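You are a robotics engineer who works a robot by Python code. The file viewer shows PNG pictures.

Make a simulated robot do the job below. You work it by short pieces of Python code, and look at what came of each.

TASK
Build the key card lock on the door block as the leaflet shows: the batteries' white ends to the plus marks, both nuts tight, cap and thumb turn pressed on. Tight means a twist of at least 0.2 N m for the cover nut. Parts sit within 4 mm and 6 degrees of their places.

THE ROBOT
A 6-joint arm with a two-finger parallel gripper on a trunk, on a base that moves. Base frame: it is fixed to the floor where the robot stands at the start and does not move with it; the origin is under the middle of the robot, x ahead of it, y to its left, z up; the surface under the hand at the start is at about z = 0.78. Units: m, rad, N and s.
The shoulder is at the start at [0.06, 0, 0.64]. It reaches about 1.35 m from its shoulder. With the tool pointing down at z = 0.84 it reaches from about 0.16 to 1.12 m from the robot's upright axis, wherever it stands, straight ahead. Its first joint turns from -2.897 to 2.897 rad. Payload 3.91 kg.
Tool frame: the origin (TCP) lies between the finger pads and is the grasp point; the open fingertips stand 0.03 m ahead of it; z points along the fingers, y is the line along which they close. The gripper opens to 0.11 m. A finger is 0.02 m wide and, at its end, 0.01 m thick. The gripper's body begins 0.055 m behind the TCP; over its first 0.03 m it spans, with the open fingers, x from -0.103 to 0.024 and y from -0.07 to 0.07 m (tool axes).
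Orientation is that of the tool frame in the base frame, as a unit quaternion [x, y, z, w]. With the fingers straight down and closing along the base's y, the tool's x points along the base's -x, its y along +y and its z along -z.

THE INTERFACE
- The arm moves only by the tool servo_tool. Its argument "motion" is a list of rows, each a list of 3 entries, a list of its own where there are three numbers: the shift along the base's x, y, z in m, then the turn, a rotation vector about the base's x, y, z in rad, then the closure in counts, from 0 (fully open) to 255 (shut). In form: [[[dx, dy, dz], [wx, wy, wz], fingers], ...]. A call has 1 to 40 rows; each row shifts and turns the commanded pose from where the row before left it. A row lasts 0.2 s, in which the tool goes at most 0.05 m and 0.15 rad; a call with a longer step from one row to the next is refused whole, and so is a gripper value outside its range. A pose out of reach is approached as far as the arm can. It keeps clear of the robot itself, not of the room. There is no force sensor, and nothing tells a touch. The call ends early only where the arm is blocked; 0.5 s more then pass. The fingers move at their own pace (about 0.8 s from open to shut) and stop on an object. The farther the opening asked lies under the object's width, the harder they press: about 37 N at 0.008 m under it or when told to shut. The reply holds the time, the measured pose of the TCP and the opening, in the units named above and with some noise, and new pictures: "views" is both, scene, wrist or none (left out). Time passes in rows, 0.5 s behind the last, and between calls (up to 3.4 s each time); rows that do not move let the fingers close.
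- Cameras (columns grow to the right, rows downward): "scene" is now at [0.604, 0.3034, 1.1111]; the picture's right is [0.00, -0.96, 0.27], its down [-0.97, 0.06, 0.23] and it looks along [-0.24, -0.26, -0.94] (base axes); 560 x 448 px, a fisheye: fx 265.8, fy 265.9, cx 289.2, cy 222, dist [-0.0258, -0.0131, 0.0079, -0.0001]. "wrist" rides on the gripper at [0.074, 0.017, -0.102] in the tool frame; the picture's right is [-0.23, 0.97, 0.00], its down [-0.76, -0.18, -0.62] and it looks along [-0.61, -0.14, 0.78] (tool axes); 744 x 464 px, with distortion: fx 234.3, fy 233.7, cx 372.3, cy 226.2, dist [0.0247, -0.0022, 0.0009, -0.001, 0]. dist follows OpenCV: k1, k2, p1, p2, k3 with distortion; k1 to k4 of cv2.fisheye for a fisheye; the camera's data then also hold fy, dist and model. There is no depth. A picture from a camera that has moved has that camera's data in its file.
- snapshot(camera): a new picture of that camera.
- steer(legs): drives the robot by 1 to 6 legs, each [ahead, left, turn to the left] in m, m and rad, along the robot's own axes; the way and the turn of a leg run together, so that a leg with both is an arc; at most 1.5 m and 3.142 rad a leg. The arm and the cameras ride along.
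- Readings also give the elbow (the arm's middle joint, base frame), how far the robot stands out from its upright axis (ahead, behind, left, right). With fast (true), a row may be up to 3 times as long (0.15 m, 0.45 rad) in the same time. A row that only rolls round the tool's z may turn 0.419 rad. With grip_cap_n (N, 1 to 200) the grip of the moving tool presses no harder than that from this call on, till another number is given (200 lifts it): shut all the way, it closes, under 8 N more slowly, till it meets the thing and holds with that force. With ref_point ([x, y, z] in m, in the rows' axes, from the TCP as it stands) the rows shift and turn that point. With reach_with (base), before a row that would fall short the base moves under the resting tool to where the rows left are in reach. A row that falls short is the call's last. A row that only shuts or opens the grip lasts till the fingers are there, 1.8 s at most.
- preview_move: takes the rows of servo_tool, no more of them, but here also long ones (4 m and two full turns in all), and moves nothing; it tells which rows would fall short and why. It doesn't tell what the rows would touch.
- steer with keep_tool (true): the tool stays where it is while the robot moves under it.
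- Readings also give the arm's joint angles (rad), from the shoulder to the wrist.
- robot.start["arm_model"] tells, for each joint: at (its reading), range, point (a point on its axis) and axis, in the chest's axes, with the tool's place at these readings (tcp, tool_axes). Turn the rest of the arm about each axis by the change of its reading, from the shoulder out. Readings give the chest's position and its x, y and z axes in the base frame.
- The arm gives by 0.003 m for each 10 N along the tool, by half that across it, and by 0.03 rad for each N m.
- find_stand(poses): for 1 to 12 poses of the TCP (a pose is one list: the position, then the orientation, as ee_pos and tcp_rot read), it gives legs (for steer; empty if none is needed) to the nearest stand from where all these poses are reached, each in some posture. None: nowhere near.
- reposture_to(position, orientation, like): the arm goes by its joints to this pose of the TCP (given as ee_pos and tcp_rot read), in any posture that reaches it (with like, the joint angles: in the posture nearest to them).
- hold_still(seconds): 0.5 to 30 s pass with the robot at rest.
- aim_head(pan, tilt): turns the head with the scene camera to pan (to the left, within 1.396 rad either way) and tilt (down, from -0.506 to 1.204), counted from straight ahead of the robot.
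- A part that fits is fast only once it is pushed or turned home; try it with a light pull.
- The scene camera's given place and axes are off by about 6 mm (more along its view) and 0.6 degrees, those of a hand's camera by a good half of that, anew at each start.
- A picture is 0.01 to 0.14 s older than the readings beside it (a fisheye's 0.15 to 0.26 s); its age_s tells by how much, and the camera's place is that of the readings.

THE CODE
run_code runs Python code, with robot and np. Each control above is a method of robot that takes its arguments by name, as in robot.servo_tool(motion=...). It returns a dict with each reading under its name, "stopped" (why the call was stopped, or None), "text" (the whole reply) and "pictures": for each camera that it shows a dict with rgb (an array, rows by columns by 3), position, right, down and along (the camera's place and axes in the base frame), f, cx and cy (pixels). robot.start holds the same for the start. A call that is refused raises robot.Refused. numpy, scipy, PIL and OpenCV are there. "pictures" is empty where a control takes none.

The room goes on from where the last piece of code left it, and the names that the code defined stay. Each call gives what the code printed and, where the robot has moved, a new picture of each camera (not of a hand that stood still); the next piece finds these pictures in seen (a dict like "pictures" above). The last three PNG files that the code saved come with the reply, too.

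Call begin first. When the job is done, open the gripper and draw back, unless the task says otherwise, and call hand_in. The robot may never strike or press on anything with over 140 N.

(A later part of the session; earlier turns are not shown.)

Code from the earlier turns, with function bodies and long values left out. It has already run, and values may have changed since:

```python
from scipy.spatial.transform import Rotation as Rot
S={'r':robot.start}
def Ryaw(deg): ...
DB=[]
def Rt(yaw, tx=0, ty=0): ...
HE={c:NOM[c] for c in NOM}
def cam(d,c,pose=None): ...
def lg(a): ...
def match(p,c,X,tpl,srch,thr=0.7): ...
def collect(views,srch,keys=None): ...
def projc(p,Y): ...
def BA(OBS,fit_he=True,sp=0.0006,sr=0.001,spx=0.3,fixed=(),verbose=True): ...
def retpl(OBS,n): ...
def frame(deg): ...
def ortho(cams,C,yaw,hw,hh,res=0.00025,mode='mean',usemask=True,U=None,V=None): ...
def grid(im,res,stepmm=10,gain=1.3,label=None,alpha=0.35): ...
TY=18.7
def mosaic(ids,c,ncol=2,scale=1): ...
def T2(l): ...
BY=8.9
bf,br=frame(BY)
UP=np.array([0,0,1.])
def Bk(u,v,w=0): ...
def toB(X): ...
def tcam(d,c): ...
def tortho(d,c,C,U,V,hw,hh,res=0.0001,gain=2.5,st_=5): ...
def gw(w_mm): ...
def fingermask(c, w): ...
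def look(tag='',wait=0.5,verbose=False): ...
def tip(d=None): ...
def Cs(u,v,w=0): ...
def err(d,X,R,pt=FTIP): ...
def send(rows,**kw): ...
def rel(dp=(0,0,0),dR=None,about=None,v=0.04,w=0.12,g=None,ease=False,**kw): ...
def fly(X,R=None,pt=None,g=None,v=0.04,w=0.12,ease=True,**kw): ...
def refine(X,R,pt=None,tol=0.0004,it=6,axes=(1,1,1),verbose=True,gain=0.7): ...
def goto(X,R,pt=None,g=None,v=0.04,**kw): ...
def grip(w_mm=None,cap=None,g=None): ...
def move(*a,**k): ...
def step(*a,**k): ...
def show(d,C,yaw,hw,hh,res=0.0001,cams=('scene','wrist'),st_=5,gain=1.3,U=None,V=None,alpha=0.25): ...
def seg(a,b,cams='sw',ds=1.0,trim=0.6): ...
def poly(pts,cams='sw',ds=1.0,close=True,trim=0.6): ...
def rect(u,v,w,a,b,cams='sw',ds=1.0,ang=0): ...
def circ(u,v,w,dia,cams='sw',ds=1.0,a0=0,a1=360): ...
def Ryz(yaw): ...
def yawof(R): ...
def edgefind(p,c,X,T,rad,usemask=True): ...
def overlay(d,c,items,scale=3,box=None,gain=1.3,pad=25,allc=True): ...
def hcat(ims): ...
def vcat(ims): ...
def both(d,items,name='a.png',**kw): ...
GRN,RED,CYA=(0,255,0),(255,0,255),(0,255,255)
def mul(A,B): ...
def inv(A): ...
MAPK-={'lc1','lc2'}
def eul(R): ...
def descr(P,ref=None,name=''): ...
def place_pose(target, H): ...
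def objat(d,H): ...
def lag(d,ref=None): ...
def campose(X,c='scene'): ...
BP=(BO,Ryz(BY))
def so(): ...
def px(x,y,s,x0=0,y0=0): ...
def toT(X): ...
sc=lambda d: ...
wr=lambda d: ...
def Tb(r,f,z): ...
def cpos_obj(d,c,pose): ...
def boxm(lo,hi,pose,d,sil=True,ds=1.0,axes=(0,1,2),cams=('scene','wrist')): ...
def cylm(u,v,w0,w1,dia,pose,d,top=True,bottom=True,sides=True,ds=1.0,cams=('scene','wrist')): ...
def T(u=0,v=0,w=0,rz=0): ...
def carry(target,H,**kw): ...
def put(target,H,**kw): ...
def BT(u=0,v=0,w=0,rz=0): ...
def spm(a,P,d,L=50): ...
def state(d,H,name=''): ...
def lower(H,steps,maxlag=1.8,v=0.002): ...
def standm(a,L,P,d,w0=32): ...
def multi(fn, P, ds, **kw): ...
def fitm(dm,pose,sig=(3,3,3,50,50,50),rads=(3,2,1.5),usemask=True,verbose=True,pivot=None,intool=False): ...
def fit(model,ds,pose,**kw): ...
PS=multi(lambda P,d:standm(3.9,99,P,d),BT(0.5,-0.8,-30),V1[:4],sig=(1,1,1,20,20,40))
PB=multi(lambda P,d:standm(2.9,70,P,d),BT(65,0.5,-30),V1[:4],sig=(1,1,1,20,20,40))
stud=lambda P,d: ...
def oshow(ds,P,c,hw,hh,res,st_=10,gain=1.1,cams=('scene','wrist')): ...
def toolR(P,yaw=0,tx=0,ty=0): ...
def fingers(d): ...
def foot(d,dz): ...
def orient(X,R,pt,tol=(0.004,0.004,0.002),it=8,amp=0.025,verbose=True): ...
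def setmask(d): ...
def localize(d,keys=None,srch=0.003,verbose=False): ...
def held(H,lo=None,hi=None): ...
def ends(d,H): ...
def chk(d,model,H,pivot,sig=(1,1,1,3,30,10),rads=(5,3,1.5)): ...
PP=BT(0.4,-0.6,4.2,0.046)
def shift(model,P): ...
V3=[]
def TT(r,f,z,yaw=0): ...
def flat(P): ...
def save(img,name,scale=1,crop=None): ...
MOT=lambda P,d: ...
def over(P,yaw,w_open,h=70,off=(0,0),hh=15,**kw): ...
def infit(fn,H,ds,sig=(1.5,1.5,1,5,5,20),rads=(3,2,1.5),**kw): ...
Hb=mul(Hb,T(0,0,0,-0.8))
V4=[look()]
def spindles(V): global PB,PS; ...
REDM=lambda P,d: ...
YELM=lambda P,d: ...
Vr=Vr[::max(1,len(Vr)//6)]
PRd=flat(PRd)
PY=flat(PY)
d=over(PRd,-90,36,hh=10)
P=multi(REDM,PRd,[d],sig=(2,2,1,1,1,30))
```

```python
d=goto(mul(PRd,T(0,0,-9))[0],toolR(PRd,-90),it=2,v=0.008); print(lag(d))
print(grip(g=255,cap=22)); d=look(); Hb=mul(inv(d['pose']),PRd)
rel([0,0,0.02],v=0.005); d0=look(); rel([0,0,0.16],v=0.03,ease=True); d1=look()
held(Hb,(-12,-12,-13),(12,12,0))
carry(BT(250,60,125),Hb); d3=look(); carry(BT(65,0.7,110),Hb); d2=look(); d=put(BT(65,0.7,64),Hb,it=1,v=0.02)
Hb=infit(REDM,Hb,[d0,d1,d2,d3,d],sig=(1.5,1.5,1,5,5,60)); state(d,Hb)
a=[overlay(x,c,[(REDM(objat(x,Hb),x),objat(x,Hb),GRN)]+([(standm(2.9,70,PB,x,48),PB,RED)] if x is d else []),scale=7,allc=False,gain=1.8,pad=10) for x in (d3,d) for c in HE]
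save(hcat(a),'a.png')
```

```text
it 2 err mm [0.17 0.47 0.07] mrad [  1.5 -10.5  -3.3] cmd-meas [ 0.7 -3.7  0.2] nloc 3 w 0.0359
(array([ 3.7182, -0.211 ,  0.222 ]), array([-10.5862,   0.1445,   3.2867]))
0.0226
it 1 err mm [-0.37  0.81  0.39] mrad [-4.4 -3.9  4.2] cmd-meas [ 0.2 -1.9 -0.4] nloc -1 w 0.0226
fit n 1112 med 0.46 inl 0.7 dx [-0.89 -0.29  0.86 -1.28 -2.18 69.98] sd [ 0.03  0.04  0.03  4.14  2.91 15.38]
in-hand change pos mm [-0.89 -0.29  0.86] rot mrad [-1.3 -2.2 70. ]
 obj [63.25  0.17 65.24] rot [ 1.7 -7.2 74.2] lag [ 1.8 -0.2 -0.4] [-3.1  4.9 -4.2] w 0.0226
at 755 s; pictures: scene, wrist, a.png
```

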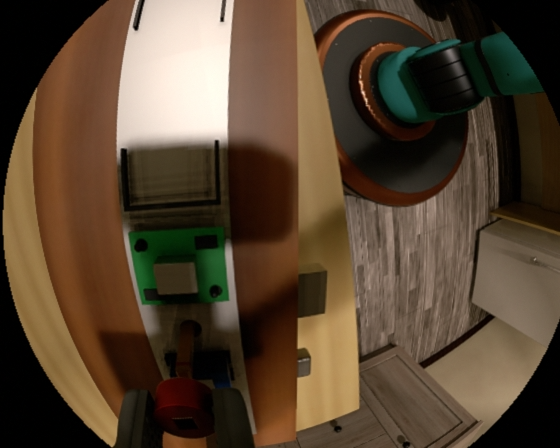

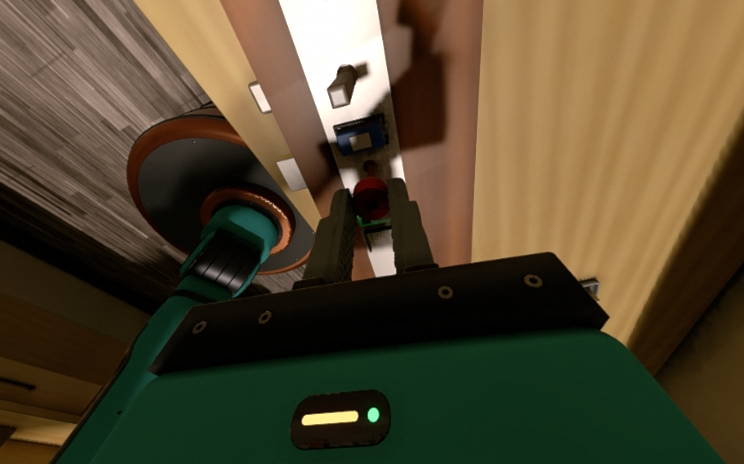

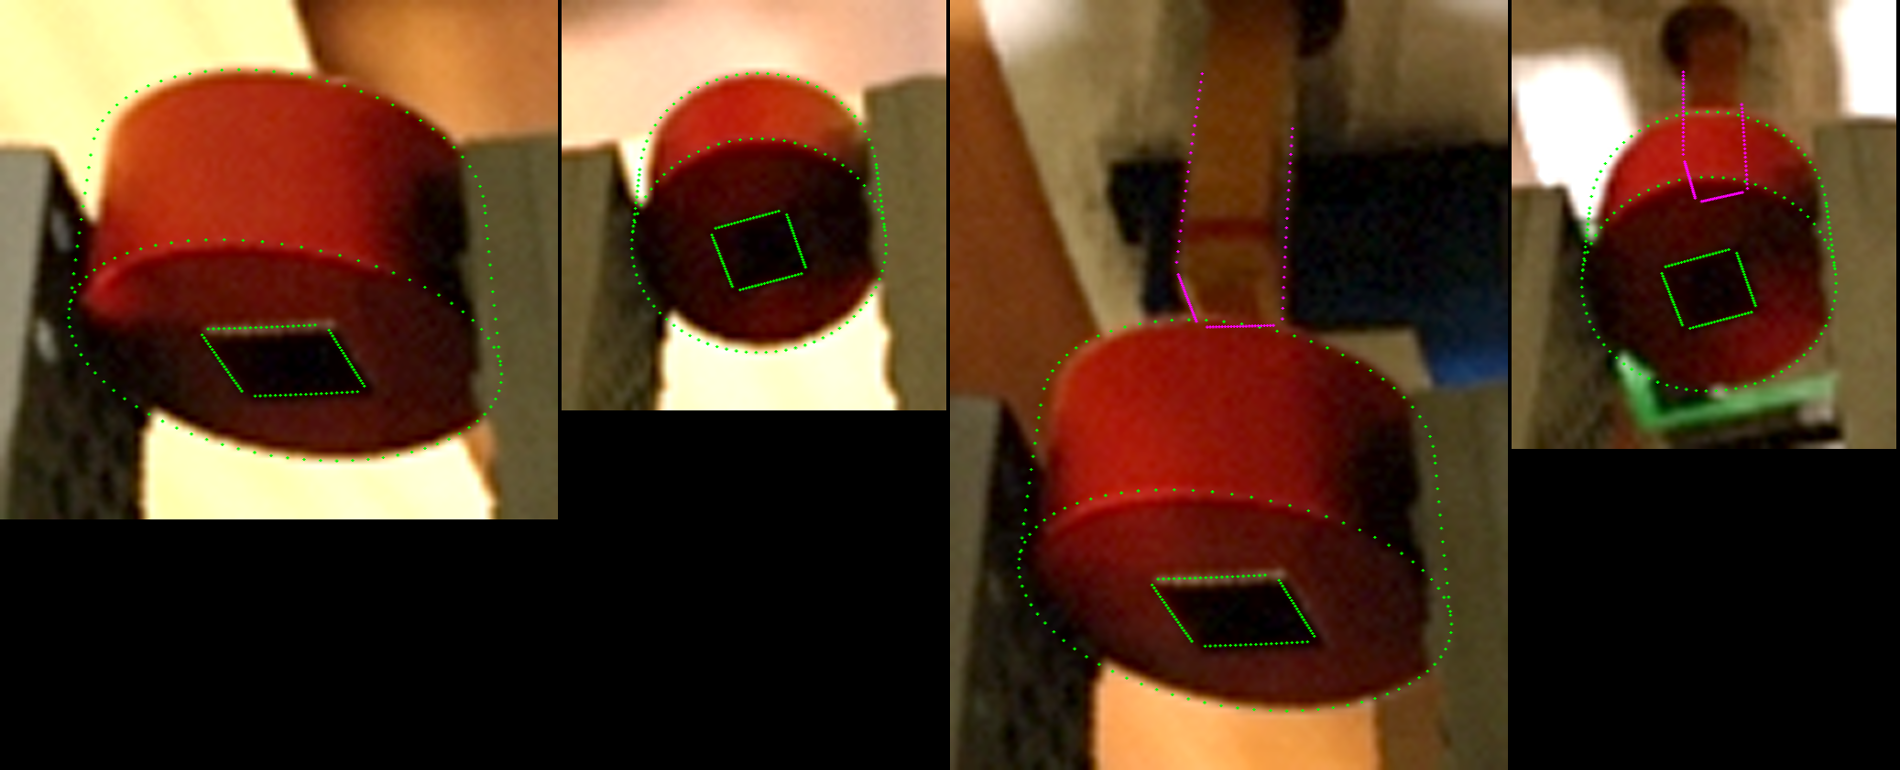

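```python
REDM=lambda P,d: cylm(0,0,-13.5,0,23.1,P,d)+rect(0,0,0,7.4,7.4,ds=0.3)
Hb=infit(REDM,Hb,[d0,d1,d2,d3,d],sig=(1.5,1.5,1,5,5,60),rads=(2,1.5)); state(d,Hb)
def topview(ds,Ps,h=0.008,res=0.00004,gain=2.5,cams=('scene','wrist')):
    out=[]
    for c in cams:
        ims=[ortho([cam(x,c)],P[0],0,h,h,res,U=P[1].apply([1,0,0]),V=P[1].apply([0,-1,0]),usemask=False).astype(float) for x,P in zip(ds,Ps)]
        im=np.mean(ims,0); im=np.clip(im*min(8,200/np.percentile(im,97)),0,255).astype(np.uint8)
        out.append(grid(im,res,2,gain=1,label=c))
    return out
ds=[d0,d1,d2,d3,d]
a=topview(ds,[objat(x,Hb) for x in ds])
b=topview([V4[1]],[BT(65,0.7,40)],cams=('scene',))+topview([V4[3]],[BT(65,0.7,40)],cams=('scene',))
c=topview([V4[2]],[BT(1.1,-0.25,70.4)],cams=('scene',))+topview([V4[3]],[BT(1.1,-0.25,70.4)],cams=('scene',))
save(vcat([hcat(a+b),hcat(c)]),'a.png')
```

```text
fit n 1141 med 0.38 inl 0.72 dx [ -0.1    0.03   0.06   4.12  -2.91 -10.29] sd [ 0.03  0.04  0.03  3.83  2.67 19.66]
in-hand change pos mm [-0.1   0.03  0.06] rot mrad [  4.1  -2.9 -10.3]
 obj [63.14  0.18 65.31] rot [  5.9 -10.   63.9] lag [ 1.8 -0.2 -0.4] [-3.1  4.9 -4.2] w 0.0226
at 755 s; pictures: a.png
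```

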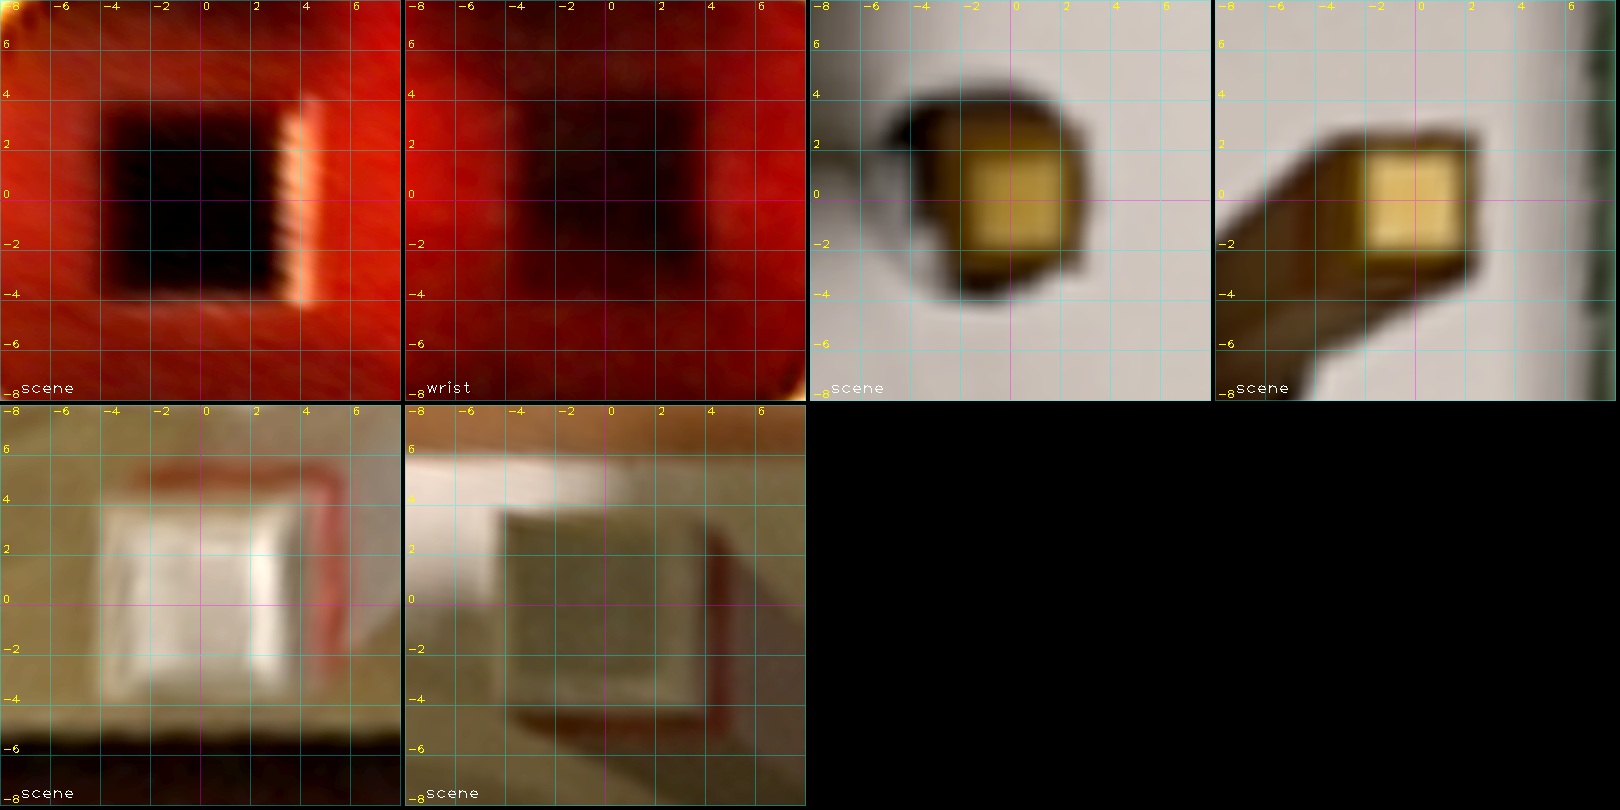

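```python
Hb=(Hb[0],Hb[1]*Rot.from_rotvec([-0.003,0.004,0]))
d=put(BT(65.15,0.6,56),Hb,v=0.006,it=6); state(d,Hb)
d=lower(Hb,[3,3,3,4,6,6,5,4,2,2,1.5,1.5],maxlag=1.8)
```

```text
it 6 err mm [-0.64 -0.3  -0.15] mrad [-7.9 -0.6  4.6] cmd-meas [ 0.8 -2.   0.7] nloc -1 w 0.0226
 obj [65.35 -0.08 55.85] rot [-0.6 -7.9  4.6] lag [1.9 0.5 0.7] [ 0.6  7.9 -4.6] w 0.0226
 obj [65.54 -0.11 53.41] rot [-0.4 -7.9  4.8] lag [1.7 0.6 0.1] [ 0.4  7.9 -4.8] w 0.0226
 obj [65.41 -0.06 50.18] rot [-0.9 -8.   4.7] lag [1.8 0.5 0.4] [ 0.9  8.  -4.7] w 0.0226
 obj [65.73 -0.09 47.21] rot [-0.8 -7.8  4.9] lag [1.5 0.6 0.3] [ 0.8  7.8 -4.9] w 0.0226
 obj [66.13  0.81 43.67] rot [-0.6 -7.8  5.1] lag [ 1.1 -0.3 -0.1] [ 0.6  7.8 -5.1] w 0.0226
 obj [66.8   0.22 37.92] rot [-0.6 -8.   5.2] lag [ 0.4  0.2 -0.4] [ 0.6  8.  -5.2] w 0.0226
 obj [66.47  0.46 31.91] rot [-0.4 -8.   5.3] lag [ 0.8  0.  -0.4] [ 0.4  8.  -5.3] w 0.0226
 obj [64.4   0.32 26.34] rot [-0.2 -7.9  5.5] lag [2.8 0.1 0.2] [ 0.2  7.9 -5.5] w 0.0226
 obj [65.1   0.26 22.71] rot [-0.2 -8.3  5.6] lag [ 2.1  0.2 -0.2] [ 0.2  8.3 -5.6] w 0.0226
 obj [65.36  0.2  21.42] rot [ 0.  -7.8  5.5] lag [ 1.9  0.3 -0.9] [-0.   7.8 -5.5] w 0.0226
 obj [64.59  0.16 19.01] rot [-0.3 -7.8  5.7] lag [ 2.6  0.3 -0.5] [ 0.3  7.8 -5.7] w 0.0226
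 obj [65.68  0.85 18.73] rot [-0.7 -7.5  5.9] lag [ 1.5 -0.4 -1.7] [ 0.7  7.5 -5.9] w 0.0226
resisted
at 777 s; pictures: scene, wrist
```

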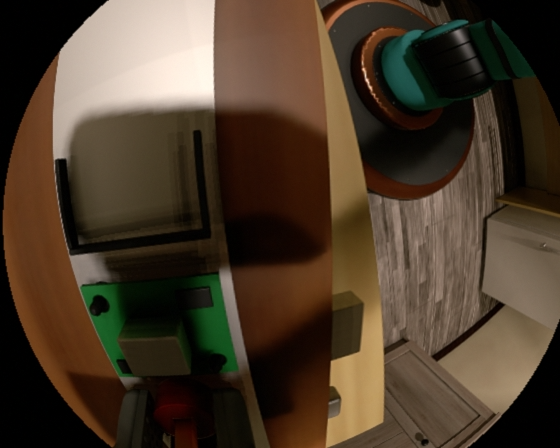

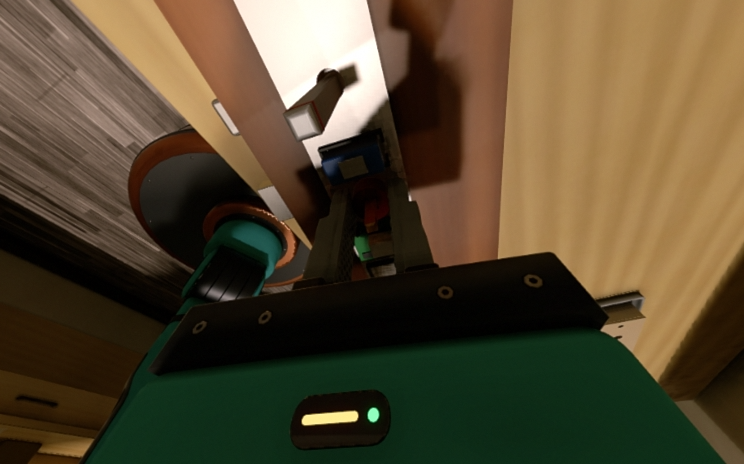

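```python
rel([0,0,0.0016],v=0.002); d=refine(*place_pose(BT(64.7,0.2,19),Hb),axes=(1,1,0),it=4); state(d,Hb)
print(grip(34)); held(None)
rel([0,0,0.075],v=0.015,ease=True); V4=[look()]
MAPK.discard('yd')
d=over(PY,-90,54,hh=10)
P=multi(YELM,PY,[d],sig=(2,2,1,1,1,30)); descr(P,PY)
both(d,[(YELM(P,d),P,GRN),foot(d,20)],allc=False)
```

```text
it 2 err mm [-0.28 -0.01 -0.24] mrad [-7.5 -0.5  5.5] cmd-meas [ 1.3 -1.9 -0.1] nloc -1 w 0.0226
 obj [64.66 -0.08 18.76] rot [-0.7 -7.4  5.5] lag [ 1.9  1.  -0.1] [ 0.7  7.4 -5.5] w 0.0226
0.0336
it 2 err mm [-0.65  0.11  0.02] mrad [ 3.3 -8.8 -2.7] cmd-meas [ 1.3 -0.5 -0.2] nloc 2 w 0.0535
fit n 389 med 0.25 inl 0.89 dx [-0.05 -0.11  0.89  0.09  0.07 -5.86] sd [ 0.05  0.05  0.06  0.99  0.98 14.69]
 pos mm [-0.05 -0.11  0.89] rot mrad [ 0.1  0.1 -5.9]
at 797 s; pictures: scene, wrist, a.png
```

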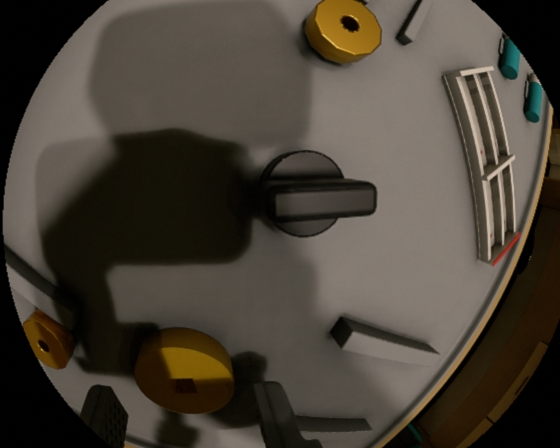

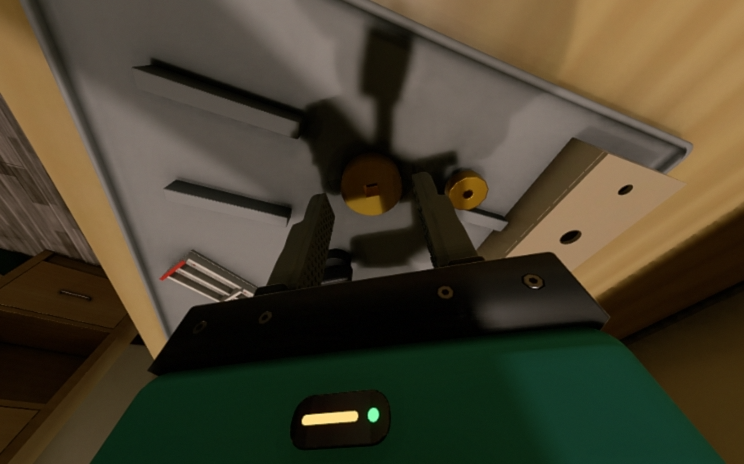

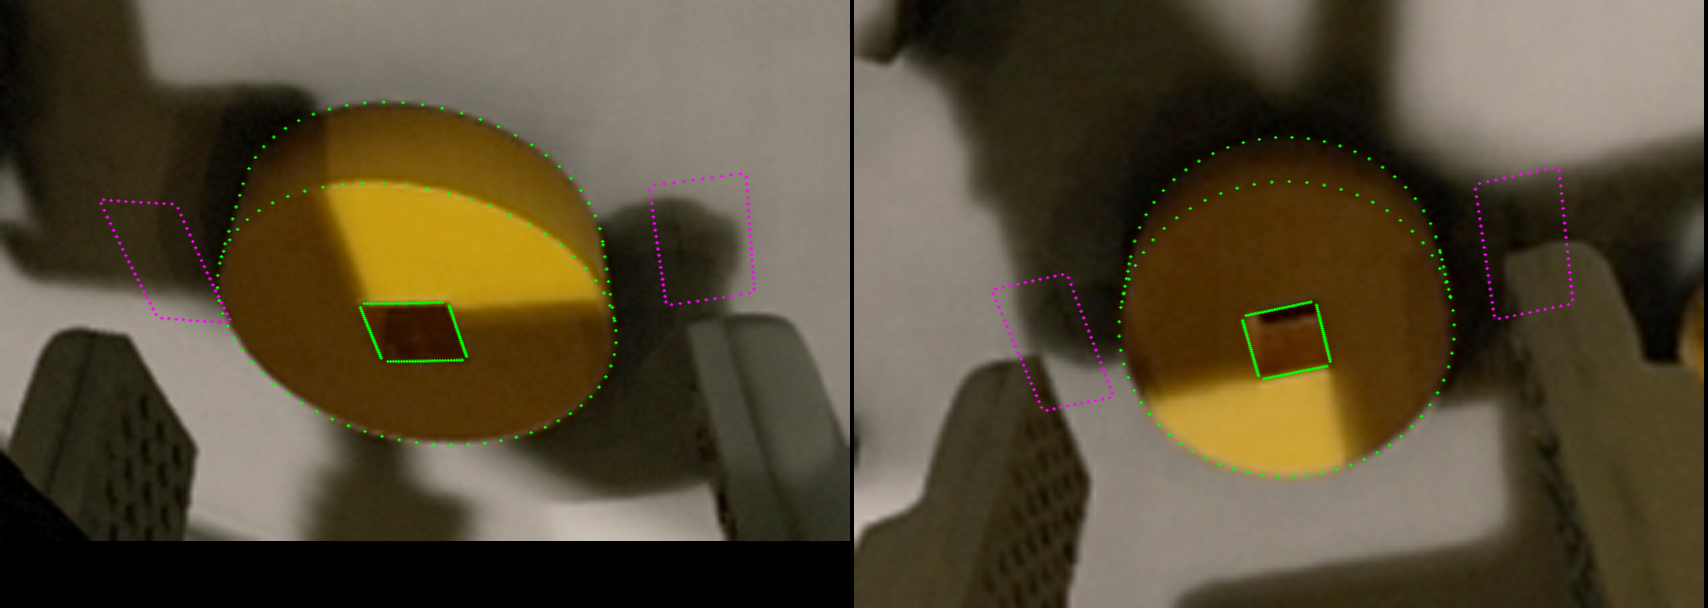

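```python
d=goto(mul(PY,T(0,0,-9))[0],toolR(PY,-90),it=2,v=0.008); print(lag(d))
print(grip(g=255,cap=22)); d=look(); Hb=mul(inv(d['pose']),PY)
rel([0,0,0.02],v=0.005); d0=look(); rel([0,0,0.17],v=0.03,ease=True); d1=look()
held(Hb,(-21,-21,-14),(21,21,0))
carry(BT(250,60,135),Hb); d3=look(); carry(BT(1.1,-0.2,125),Hb); d2=look(); d=put(BT(1.1,-0.2,100),Hb,it=1,v=0.02)
YELM=lambda P,d: cylm(0,0,-13.8,0,41.8,P,d,ds=2)+rect(0,0,0,9.4,9.4,ds=0.3)
ds=[d0,d1,d2,d3,d]
Hb=infit(YELM,Hb,ds,sig=(1.5,1.5,1,5,5,60)); state(d,Hb)
spindles([d,d2]+V4)
a=[overlay(x,c,[(YELM(objat(x,Hb),x),objat(x,Hb),GRN)]+([(standm(3.9,99,PS,x,50),PS,RED)] if x is d else []),scale=5,allc=False,gain=1.8,pad=10) for x in (d,) for c in HE]
save(hcat(a+topview(ds,[objat(x,Hb) for x in ds])),'a.png')
```

```text
it 2 err mm [ 0.04  0.99 -1.01] mrad [ 3.4 -8.9 -3.1] cmd-meas [ 1.2 -2.4  0.6] nloc 1 w 0.0535
(array([2.5733, 0.5122, 0.5635]), array([-9.3507, -1.9803,  3.0655]))
0.0406
it 1 err mm [-0.13  0.68  0.57] mrad [-4.5 -2.6  2.4] cmd-meas [ 1.2 -2.  -0.2] nloc -1 w 0.0406
fit n 1630 med 0.33 inl 0.75 dx [-0.05  0.32  1.03  2.04  0.84 17.42] sd [0.02 0.02 0.02 2.95 2.17 8.75]
in-hand change pos mm [-0.05  0.32  1.03] rot mrad [ 2.   0.8 17.4]
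 obj [  0.35   0.09 101.6 ] rot [ 3.9 -4.  19.8] lag [ 2.1  0.9 -0.2] [-1.9  4.9 -2.4] w 0.0406
fit n 510 med 0.26 inl 0.72 dx [  1.46  -0.56  -1.54  -4.53   1.41 -45.74] sd [ 0.22  0.18  0.2   2.11  2.47 11.01]
steel pos mm [  2.54  -0.6  -30.12] rot mrad [ -3.    1.3 -14.8]
  top pos mm [ 2.68 -0.3  68.88] rot mrad [ -3.    1.3 -14.8]
fit n 335 med 0.24 inl 0.86 dx [ -0.31   0.01  -1.46  -6.19 -34.4   18.09] sd [ 0.4   0.39  0.15  5.79  6.05 23.46]
brass pos mm [ 65.43   0.22 -31.51] rot mrad [-13.1 -44.1  29.7]
  top pos mm [62.32  1.09 38.42] rot mrad [-13.1 -44.1  29.7]
at 819 s; pictures: scene, wrist, a.png
```

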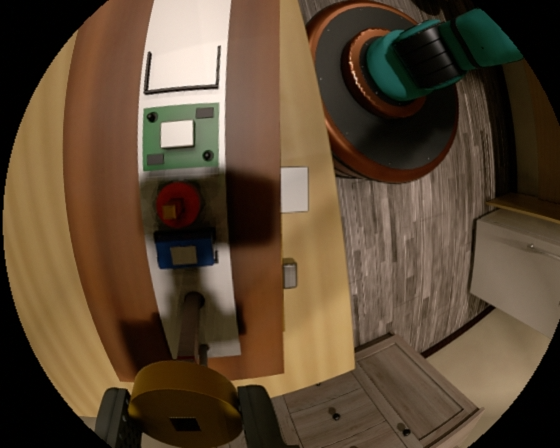

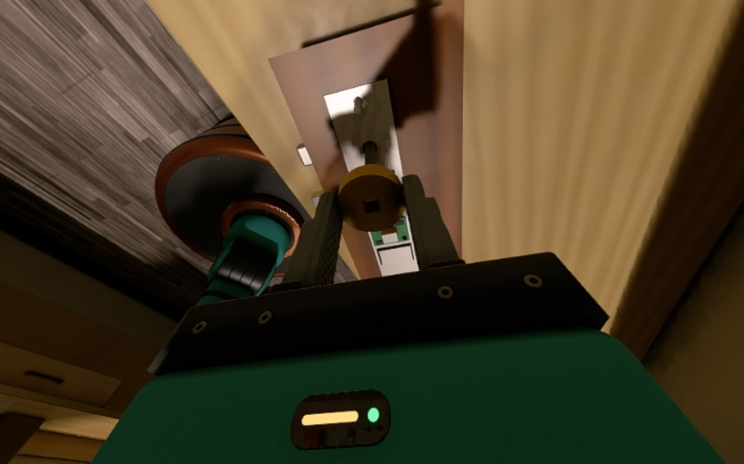

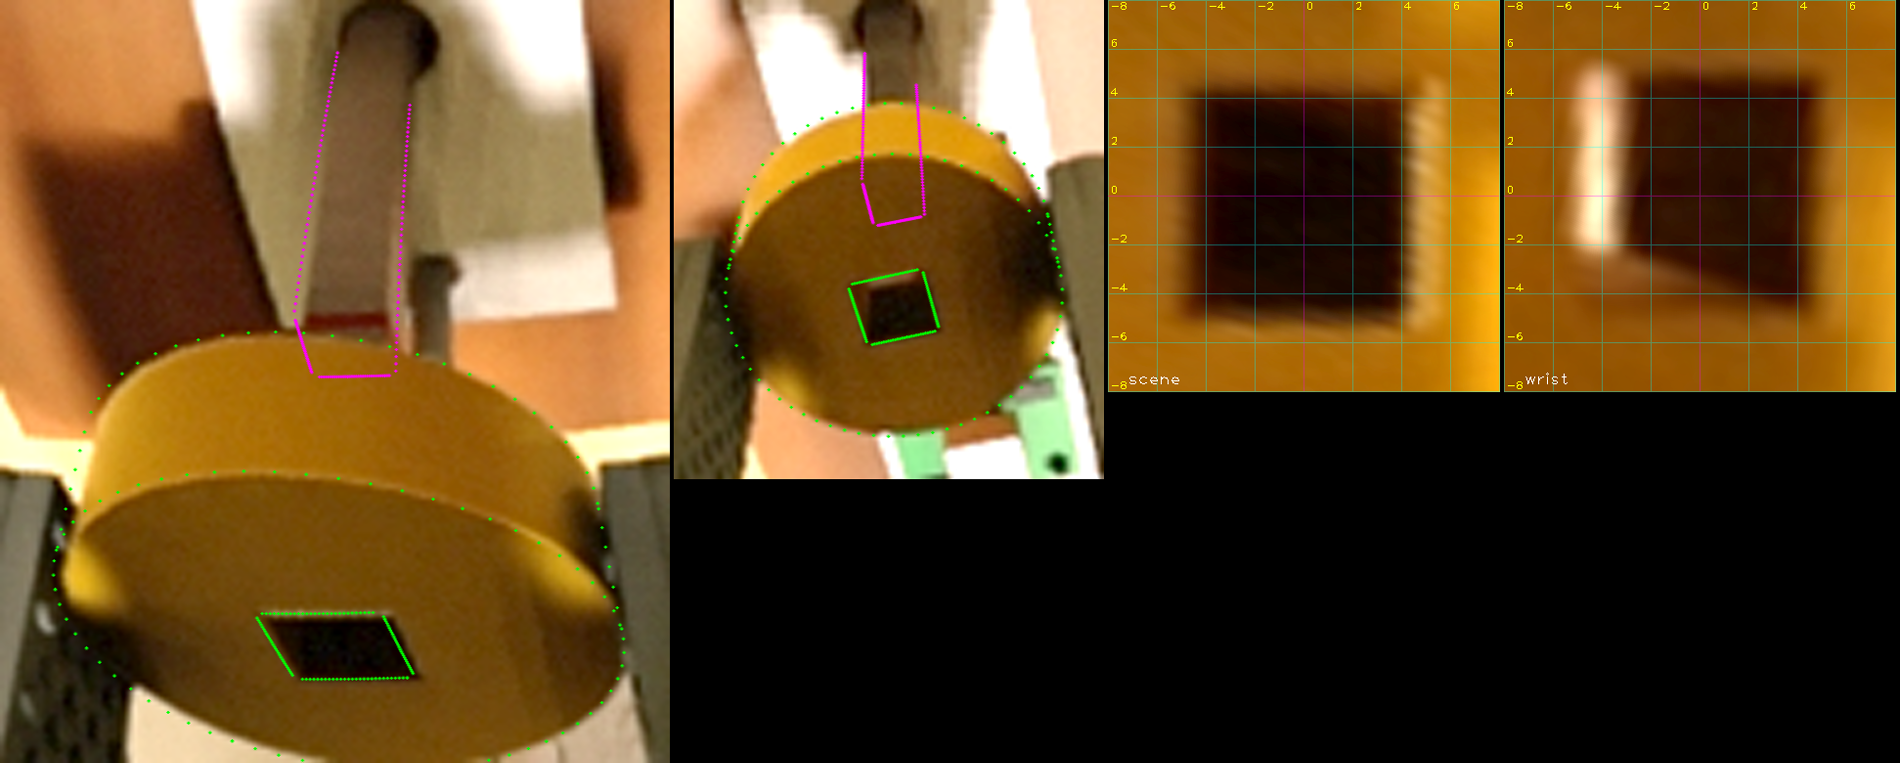

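```python
PS=BT(1.06,-0.1,-28.6); Hb=mul(Hb,T(0,-0.15,0,-1.4))
d=put(BT(1.0,-0.25,87),Hb,v=0.006,it=6); state(d,Hb)
d=lower(Hb,[3,3,3,4,8,10,10,10,8,4,2,2,1.5,1.5],maxlag=1.8)
```

```text
it 6 err mm [ 0.15  0.85 -0.85] mrad [-4.9 -1.9  4.6] cmd-meas [ 0.  -2.3  0.2] nloc -1 w 0.0406
 obj [ 0.19  0.03 86.15] rot [ 1.1 -5.1  4.6] lag [ 2.1 -0.3  0.2] [-1.1  5.1 -4.6] w 0.0406
 obj [ 0.5  -0.68 85.25] rot [ 1.6 -5.8  4.1] lag [ 1.8  0.4 -1.9] [-1.6  5.8 -4.1] w 0.0406
resisted
at 829 s; pictures: scene, wrist
```

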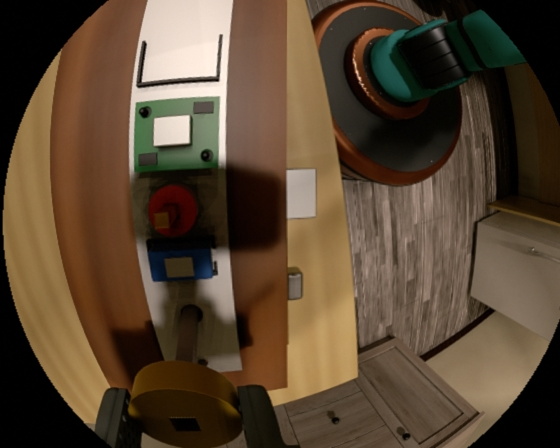

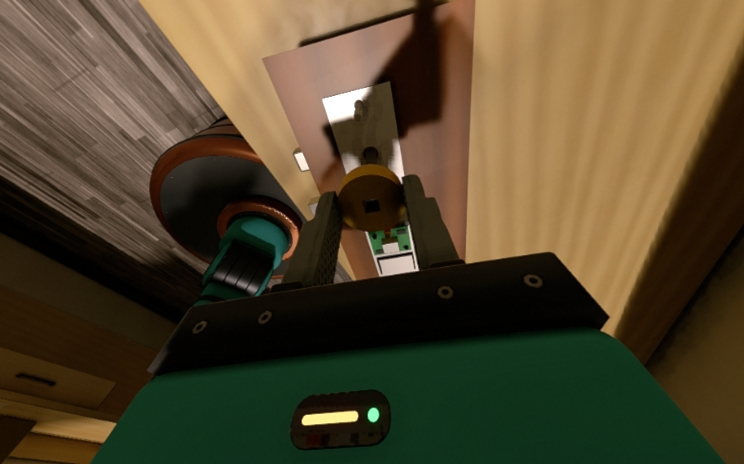

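```python
rel([0,0,0.03],v=0.005)
V5=[put(BT(-55,-10,110),Hb,it=0,v=0.02)]
V5.append(goto(Bk(20,-75,110),Ryaw(BY),it=0)); V5.append(goto(Bk(0,-45,110),Rt(BY,0,-15),it=0))
PS=BT(1.06,-0.1,-28.6); PB=BT(65.2,0.3,-30.3)
spindles(V5)
save(vcat([hcat([overlay(x,c,[(standm(3.9,99,PS,x,50),PS,RED),(standm(2.9,70,PB,x,48),PB,RED)],scale=4,allc=False,pad=14) for c in HE]) for x in V5[1:3]]),'a.png')
save(hcat(topview([V5[0]],[BT(1.06,-0.25,70.4)],cams=('scene',))+topview([V5[1]],[BT(1.06,-0.25,70.4)],cams=('scene',))+topview([V5[2]],[BT(1.06,-0.25,70.4)],cams=('scene',))+topview([V5[1]],[BT(64.4,0,39.5)],cams=('scene',))),'b.png')
```

```text
it 0 err mm [-0.17  0.68 -1.67] mrad [-6.9 -2.8  3.3] cmd-meas [ 0.2 -0.8  1.7] nloc -1 w 0.0406
it 0 err mm [-0.87  0.32 -0.08] mrad [ 5.8 -0.   1.6] cmd-meas [ 0.9 -0.2  0.1] nloc -1 w 0.0406
it 0 err mm [-0.31  0.8   1.  ] mrad [6.5 2.8 2.4] cmd-meas [ 0.2 -0.6 -1. ] nloc -1 w 0.0406
fit n 670 med 0.47 inl 0.69 dx [-0.39 -0.68 -0.31 -6.05 -0.98  8.37] sd [ 0.23  0.19  0.11  2.16  2.65 12.12]
steel pos mm [  0.67  -0.78 -28.91] rot mrad [-6.  -1.   8.4]
  top pos mm [ 0.57 -0.18 70.09] rot mrad [-6.  -1.   8.4]
fit n 467 med 0.51 inl 0.69 dx [ -0.11  -0.68  -1.72 -24.26 -10.48   0.32] sd [ 0.39  0.31  0.19  4.87  6.08 21.13]
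brass pos mm [ 65.09  -0.38 -32.02] rot mrad [-24.3 -10.5   0.3]
  top pos mm [64.36  1.31 37.96] rot mrad [-24.3 -10.5   0.3]
at 841 s; pictures: scene, wrist, a.png, b.png
```

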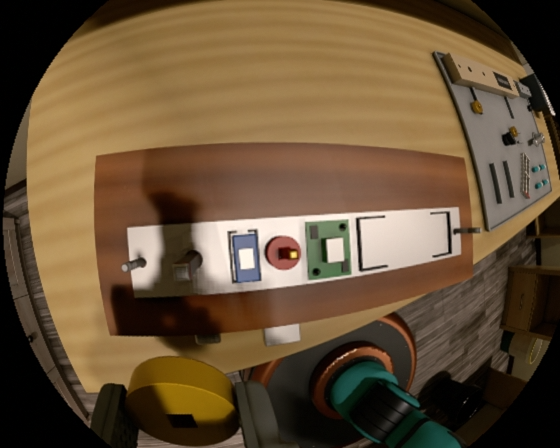

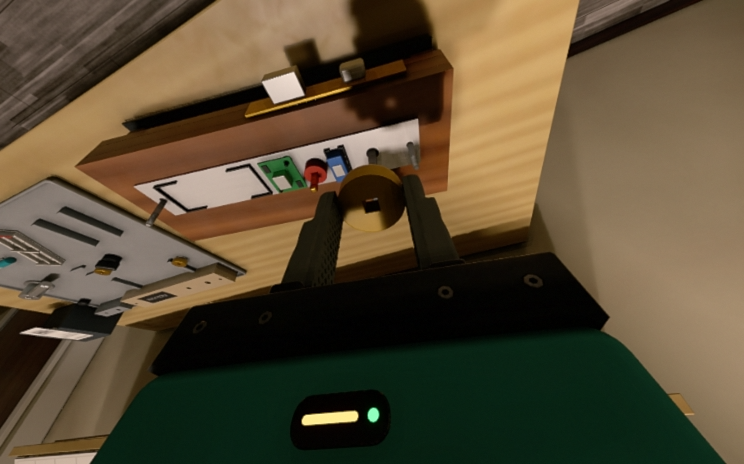

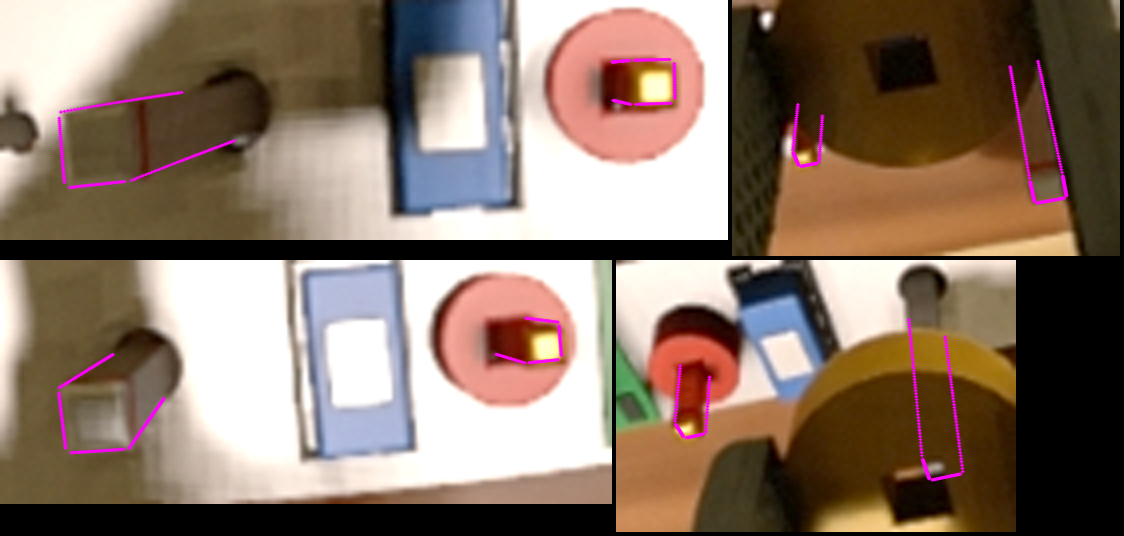

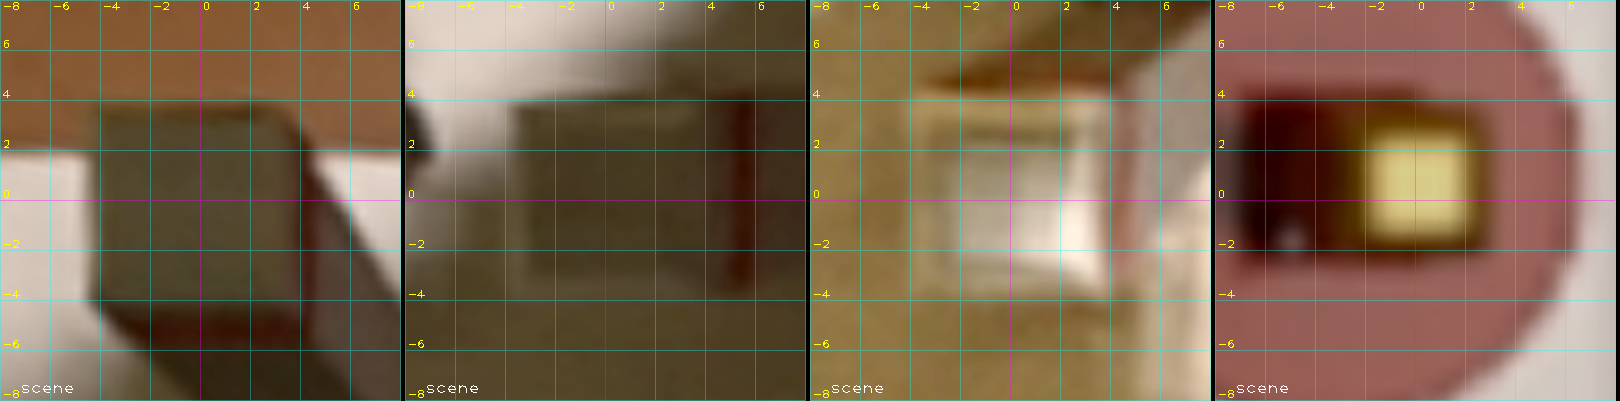

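```python
carry(BT(0.8,-0.3,115),Hb)
d=put(BT(0.8,-0.3,88),Hb,v=0.006,it=10,tol=0.0003); state(d,Hb)
d=lower(Hb,[2,2,2,2,2],maxlag=2.6)
both(d,[(YELM(objat(d,Hb),d),objat(d,Hb),GRN),(standm(3.9,99,PS,d,50),PS,RED)],allc=False,gain=1.8)
```

```text
it 5 err mm [-0.18 -0.18  0.16] mrad [-6.7 -3.8  6. ] cmd-meas [ 0.7 -1.9 -0.2] nloc -1 w 0.0406
 obj [ 0.95 -0.51 88.16] rot [ 2.8 -7.2  6. ] lag [ 1.8  0.3 -0.2] [-2.8  7.2 -6. ] w 0.0406
 obj [ 1.13 -0.41 85.69] rot [ 3.1 -7.4  5.8] lag [1.6 0.2 0.3] [-3.1  7.4 -5.8] w 0.0406
 obj [ 2.38  0.77 83.95] rot [ 2.7 -7.6  5.5] lag [ 0.3 -1.   0. ] [-2.7  7.6 -5.5] w 0.0406
 obj [ 1.64  0.86 81.46] rot [ 2.7 -7.3  5.9] lag [ 1.1 -1.   0.5] [-2.7  7.3 -5.9] w 0.0406
 obj [ 0.95  0.92 78.99] rot [ 2.9 -7.4  6.1] lag [ 1.8 -1.1  1. ] [-2.9  7.4 -6.1] w 0.0406
 obj [ 3.62  0.2  76.96] rot [ 2.1 -7.1  5.6] lag [-0.9 -0.4  1. ] [-2.1  7.1 -5.6] w 0.0406
at 860 s; pictures: scene, wrist, a.png
```

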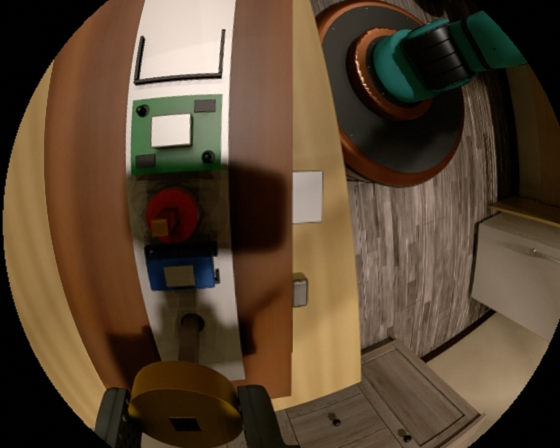

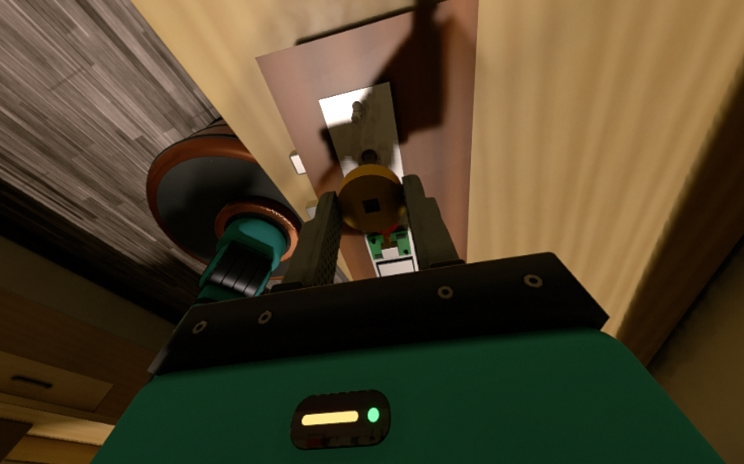

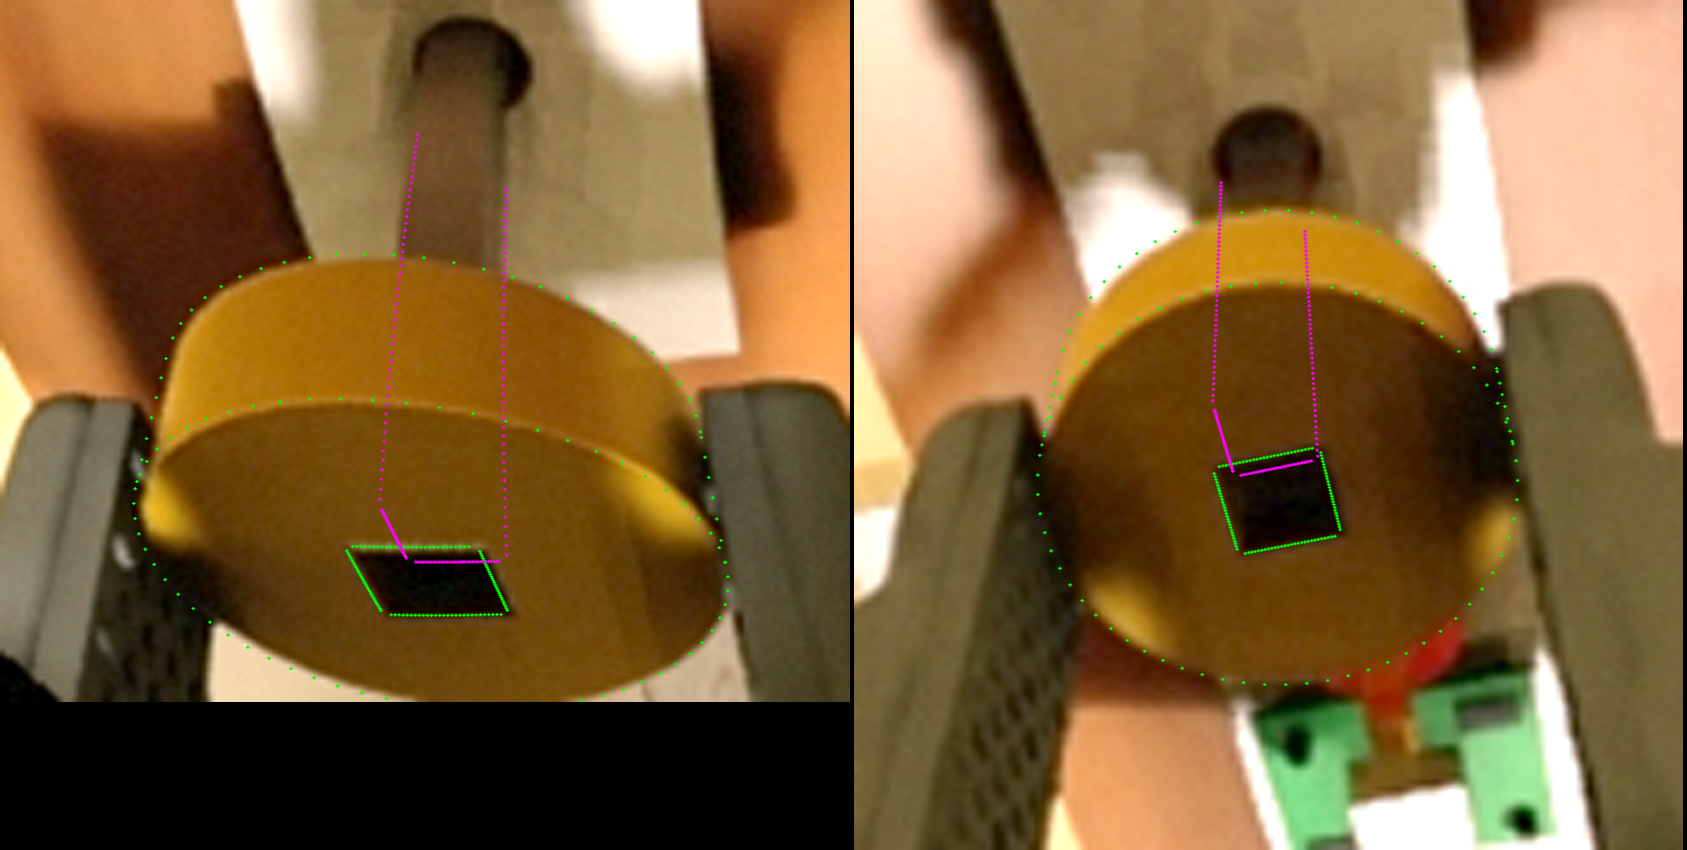

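```python
def lower2(H,steps,uv,maxlag=2.0,v=0.003,gain=0.4):
    l0=lag(S['d'])[0]; q=toB(objat(S['d'],H)[0]); ls=[l0[2]]
    for s in steps:
        c=np.clip(-gain*(q[:2]-np.array(uv)),-0.5,0.5)
        rel((br*c[0]+bf*c[1]-UP*s)/1000,v=v); d=look(); q,l=state(d,H)
        if np.median(ls)-l[2]>maxlag: print('resisted'); break
        ls.append(l[2])
    return d
d=lower2(Hb,[8,10,10,10,8,5,3,2,2,1.5,1.5],(0.7,-0.2))
```

```text
obj [ 0.15  0.38 69.54] rot [ 2.9 -7.5  5.7] lag [ 2.1 -0.7  0.4] [-2.9  7.5 -5.7] w 0.0406
 obj [ 0.5  -1.15 59.54] rot [ 3.3 -7.5  5.9] lag [2.  0.6 0.4] [-3.3  7.5 -5.9] w 0.0406
 obj [ 1.33 -0.33 49.3 ] rot [ 3.3 -7.4  6.1] lag [1.2 0.1 0.7] [-3.3  7.4 -6.1] w 0.0406
 obj [ 1.26 -0.17 39.26] rot [ 3.2 -7.5  6.5] lag [1.  0.  0.7] [-3.2  7.5 -6.5] w 0.0406
 obj [ 0.94 -0.03 32.09] rot [ 3.4 -7.6  6.7] lag [ 1.1 -0.1 -0.1] [-3.4  7.6 -6.7] w 0.0406
 obj [ 1.55  0.01 26.94] rot [ 3.4 -8.   6.7] lag [ 0.4 -0.2  0. ] [-3.4  8.  -6.7] w 0.0406
 obj [-0.42  0.1  23.34] rot [ 3.1 -7.5  6.8] lag [ 2.  -0.4  0.6] [-3.1  7.5 -6.8] w 0.0406
 obj [ 0.79 -0.86 21.93] rot [ 3.1 -7.2  6.8] lag [1.3 0.4 0. ] [-3.1  7.2 -6.8] w 0.0406
 obj [ 2.11  0.18 19.46] rot [ 2.9 -7.4  6.8] lag [-0.1 -0.3  0.5] [-2.9  7.4 -6.8] w 0.0406
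 obj [ 1.42  0.17 19.  ] rot [ 3.  -6.   7.1] lag [ 0.1 -0.5 -0.5] [-3.   6.  -7.1] w 0.0406
 obj [ 0.83 -0.35 18.92] rot [ 2.  -6.   7.1] lag [ 0.4 -0.1 -2. ] [-2.   6.  -7.1] w 0.0406
resisted
at 874 s; pictures: scene, wrist
```

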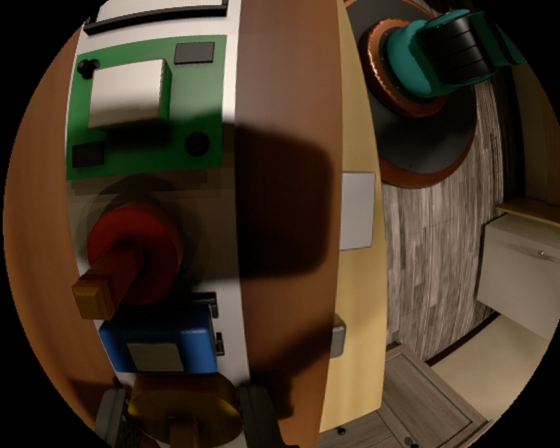

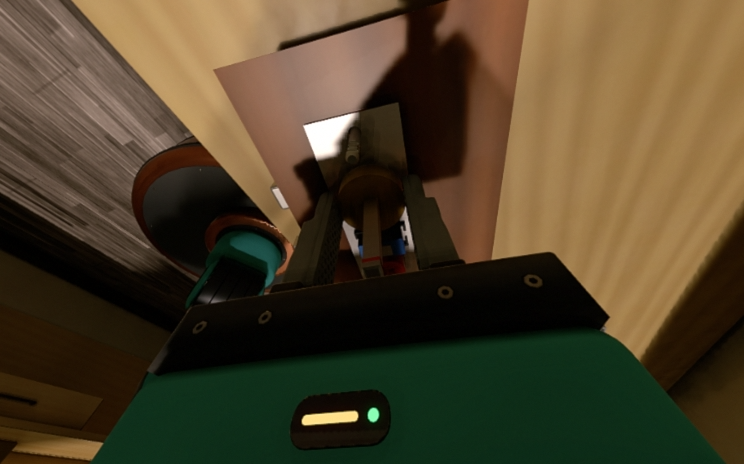

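```python
rel([0,0,0.0018],v=0.002); print(grip(54)); held(None)
rel([0,0,0.095],v=0.015,ease=True); V5=[look()]
V5.append(goto(Bk(20,-75,110),Ryaw(BY),it=0)); V5.append(goto(Bk(0,-45,110),Rt(BY,0,-15),it=0)); V5.append(goto(Bk(170,-70,90),Ryaw(BY),it=0))
spindles(V5[:3])
save(vcat([V5[1]['scene']['rgb'][90:260,60:460],V5[3]['scene']['rgb'][90:260,60:460]]),'a.png',3.5)
fly(Bk(250,-40,130),Ryaw(BY)); fly(Tb(0.42,0.50,0.98),Ryaw(TY))
V6=[]
for (r_,f_,z,R) in [(0.44,0.47,0.86,Ryaw(TY)),(0.47,0.53,0.86,Ryaw(TY)),(0.47,0.50,0.86,Ryaw(TY-35)),(0.57,0.45,0.86,Ryaw(TY)),(0.60,0.52,0.86,Ryaw(TY)),(0.53,0.52,0.86,Ryaw(TY-90))]:
    V6.append(goto(Tb(r_,f_,z),R,it=0))
save(hcat([V6[0]['scene']['rgb'][:300,100:400],V6[3]['scene']['rgb'][:300,100:400]]),'b.png',3.1)
save(hcat([V6[1]['wrist']['rgb'][40:260,230:520],V6[4]['wrist']['rgb'][40:260,230:520]]),'c.png',3.2)
```

```text
0.0538
it 0 err mm [ 0.58  1.27 -0.59] mrad [1.5 2.9 2.1] cmd-meas [-0.7 -1.2  0.6] nloc -1 w 0.0538
it 0 err mm [ 0.19  1.3  -0.13] mrad [5.1 2.7 2.5] cmd-meas [-0.3 -1.1  0.1] nloc -1 w 0.0538
it 0 err mm [0.92 0.3  0.83] mrad [2.2 0.7 3.2] cmd-meas [-0.9 -0.2 -0.8] nloc -1 w 0.0538
fit n 938 med 0.33 inl 0.84 dx [ 0.76 -0.19 -0.1  -1.57 -4.57 14.03] sd [0.18 0.16 0.09 1.85 2.09 8.81]
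steel pos mm [  1.44  -0.96 -29.01] rot mrad [-7.6 -5.5 22.4]
  top pos mm [ 0.88 -0.22 69.99] rot mrad [-7.6 -5.5 22.4]
fit n 491 med 0.52 inl 0.6 dx [  0.42  -0.68   0.33   1.   -13.99 161.03] sd [ 0.38  0.38  0.21  5.76  5.91 23.49]
brass pos mm [ 65.51  -1.06 -31.67] rot mrad [-24.1 -22.5 161.5]
  top pos mm [63.8   0.49 38.29] rot mrad [-24.1 -22.5 161.5]
it 0 err mm [ 0.12  0.28 -0.96] mrad [ 9.7 -2.1  4.2] cmd-meas [-0.1 -0.   1. ] nloc 1 w 0.0538
it 0 err mm [-1.65  0.53 -0.6 ] mrad [10.5 -1.6  5. ] cmd-meas [ 1.7 -0.2  0.6] nloc 4 w 0.0538
it 0 err mm [-1.13  1.65 -1.45] mrad [ 6.9 -9.6  3.3] cmd-meas [ 1.4 -1.5  1.5] nloc 2 w 0.0538
it 0 err mm [-0.55  0.31 -1.64] mrad [10.   1.2 -0.9] cmd-meas [ 0.5 -0.   1.6] nloc 0 w 0.0538
it 0 err mm [-0.07  0.89 -1.05] mrad [10.6  1.  -1.2] cmd-meas [ 0.  -0.6  1.1] nloc 3 w 0.0538
it 0 err mm [ 0.82  0.61 -1.73] mrad [-4.6 -8.8  4.4] cmd-meas [-0.6 -0.7  1.7] nloc 0 w 0.0538
at 917 s; pictures: scene, wrist, a.png, b.png, c.png
```

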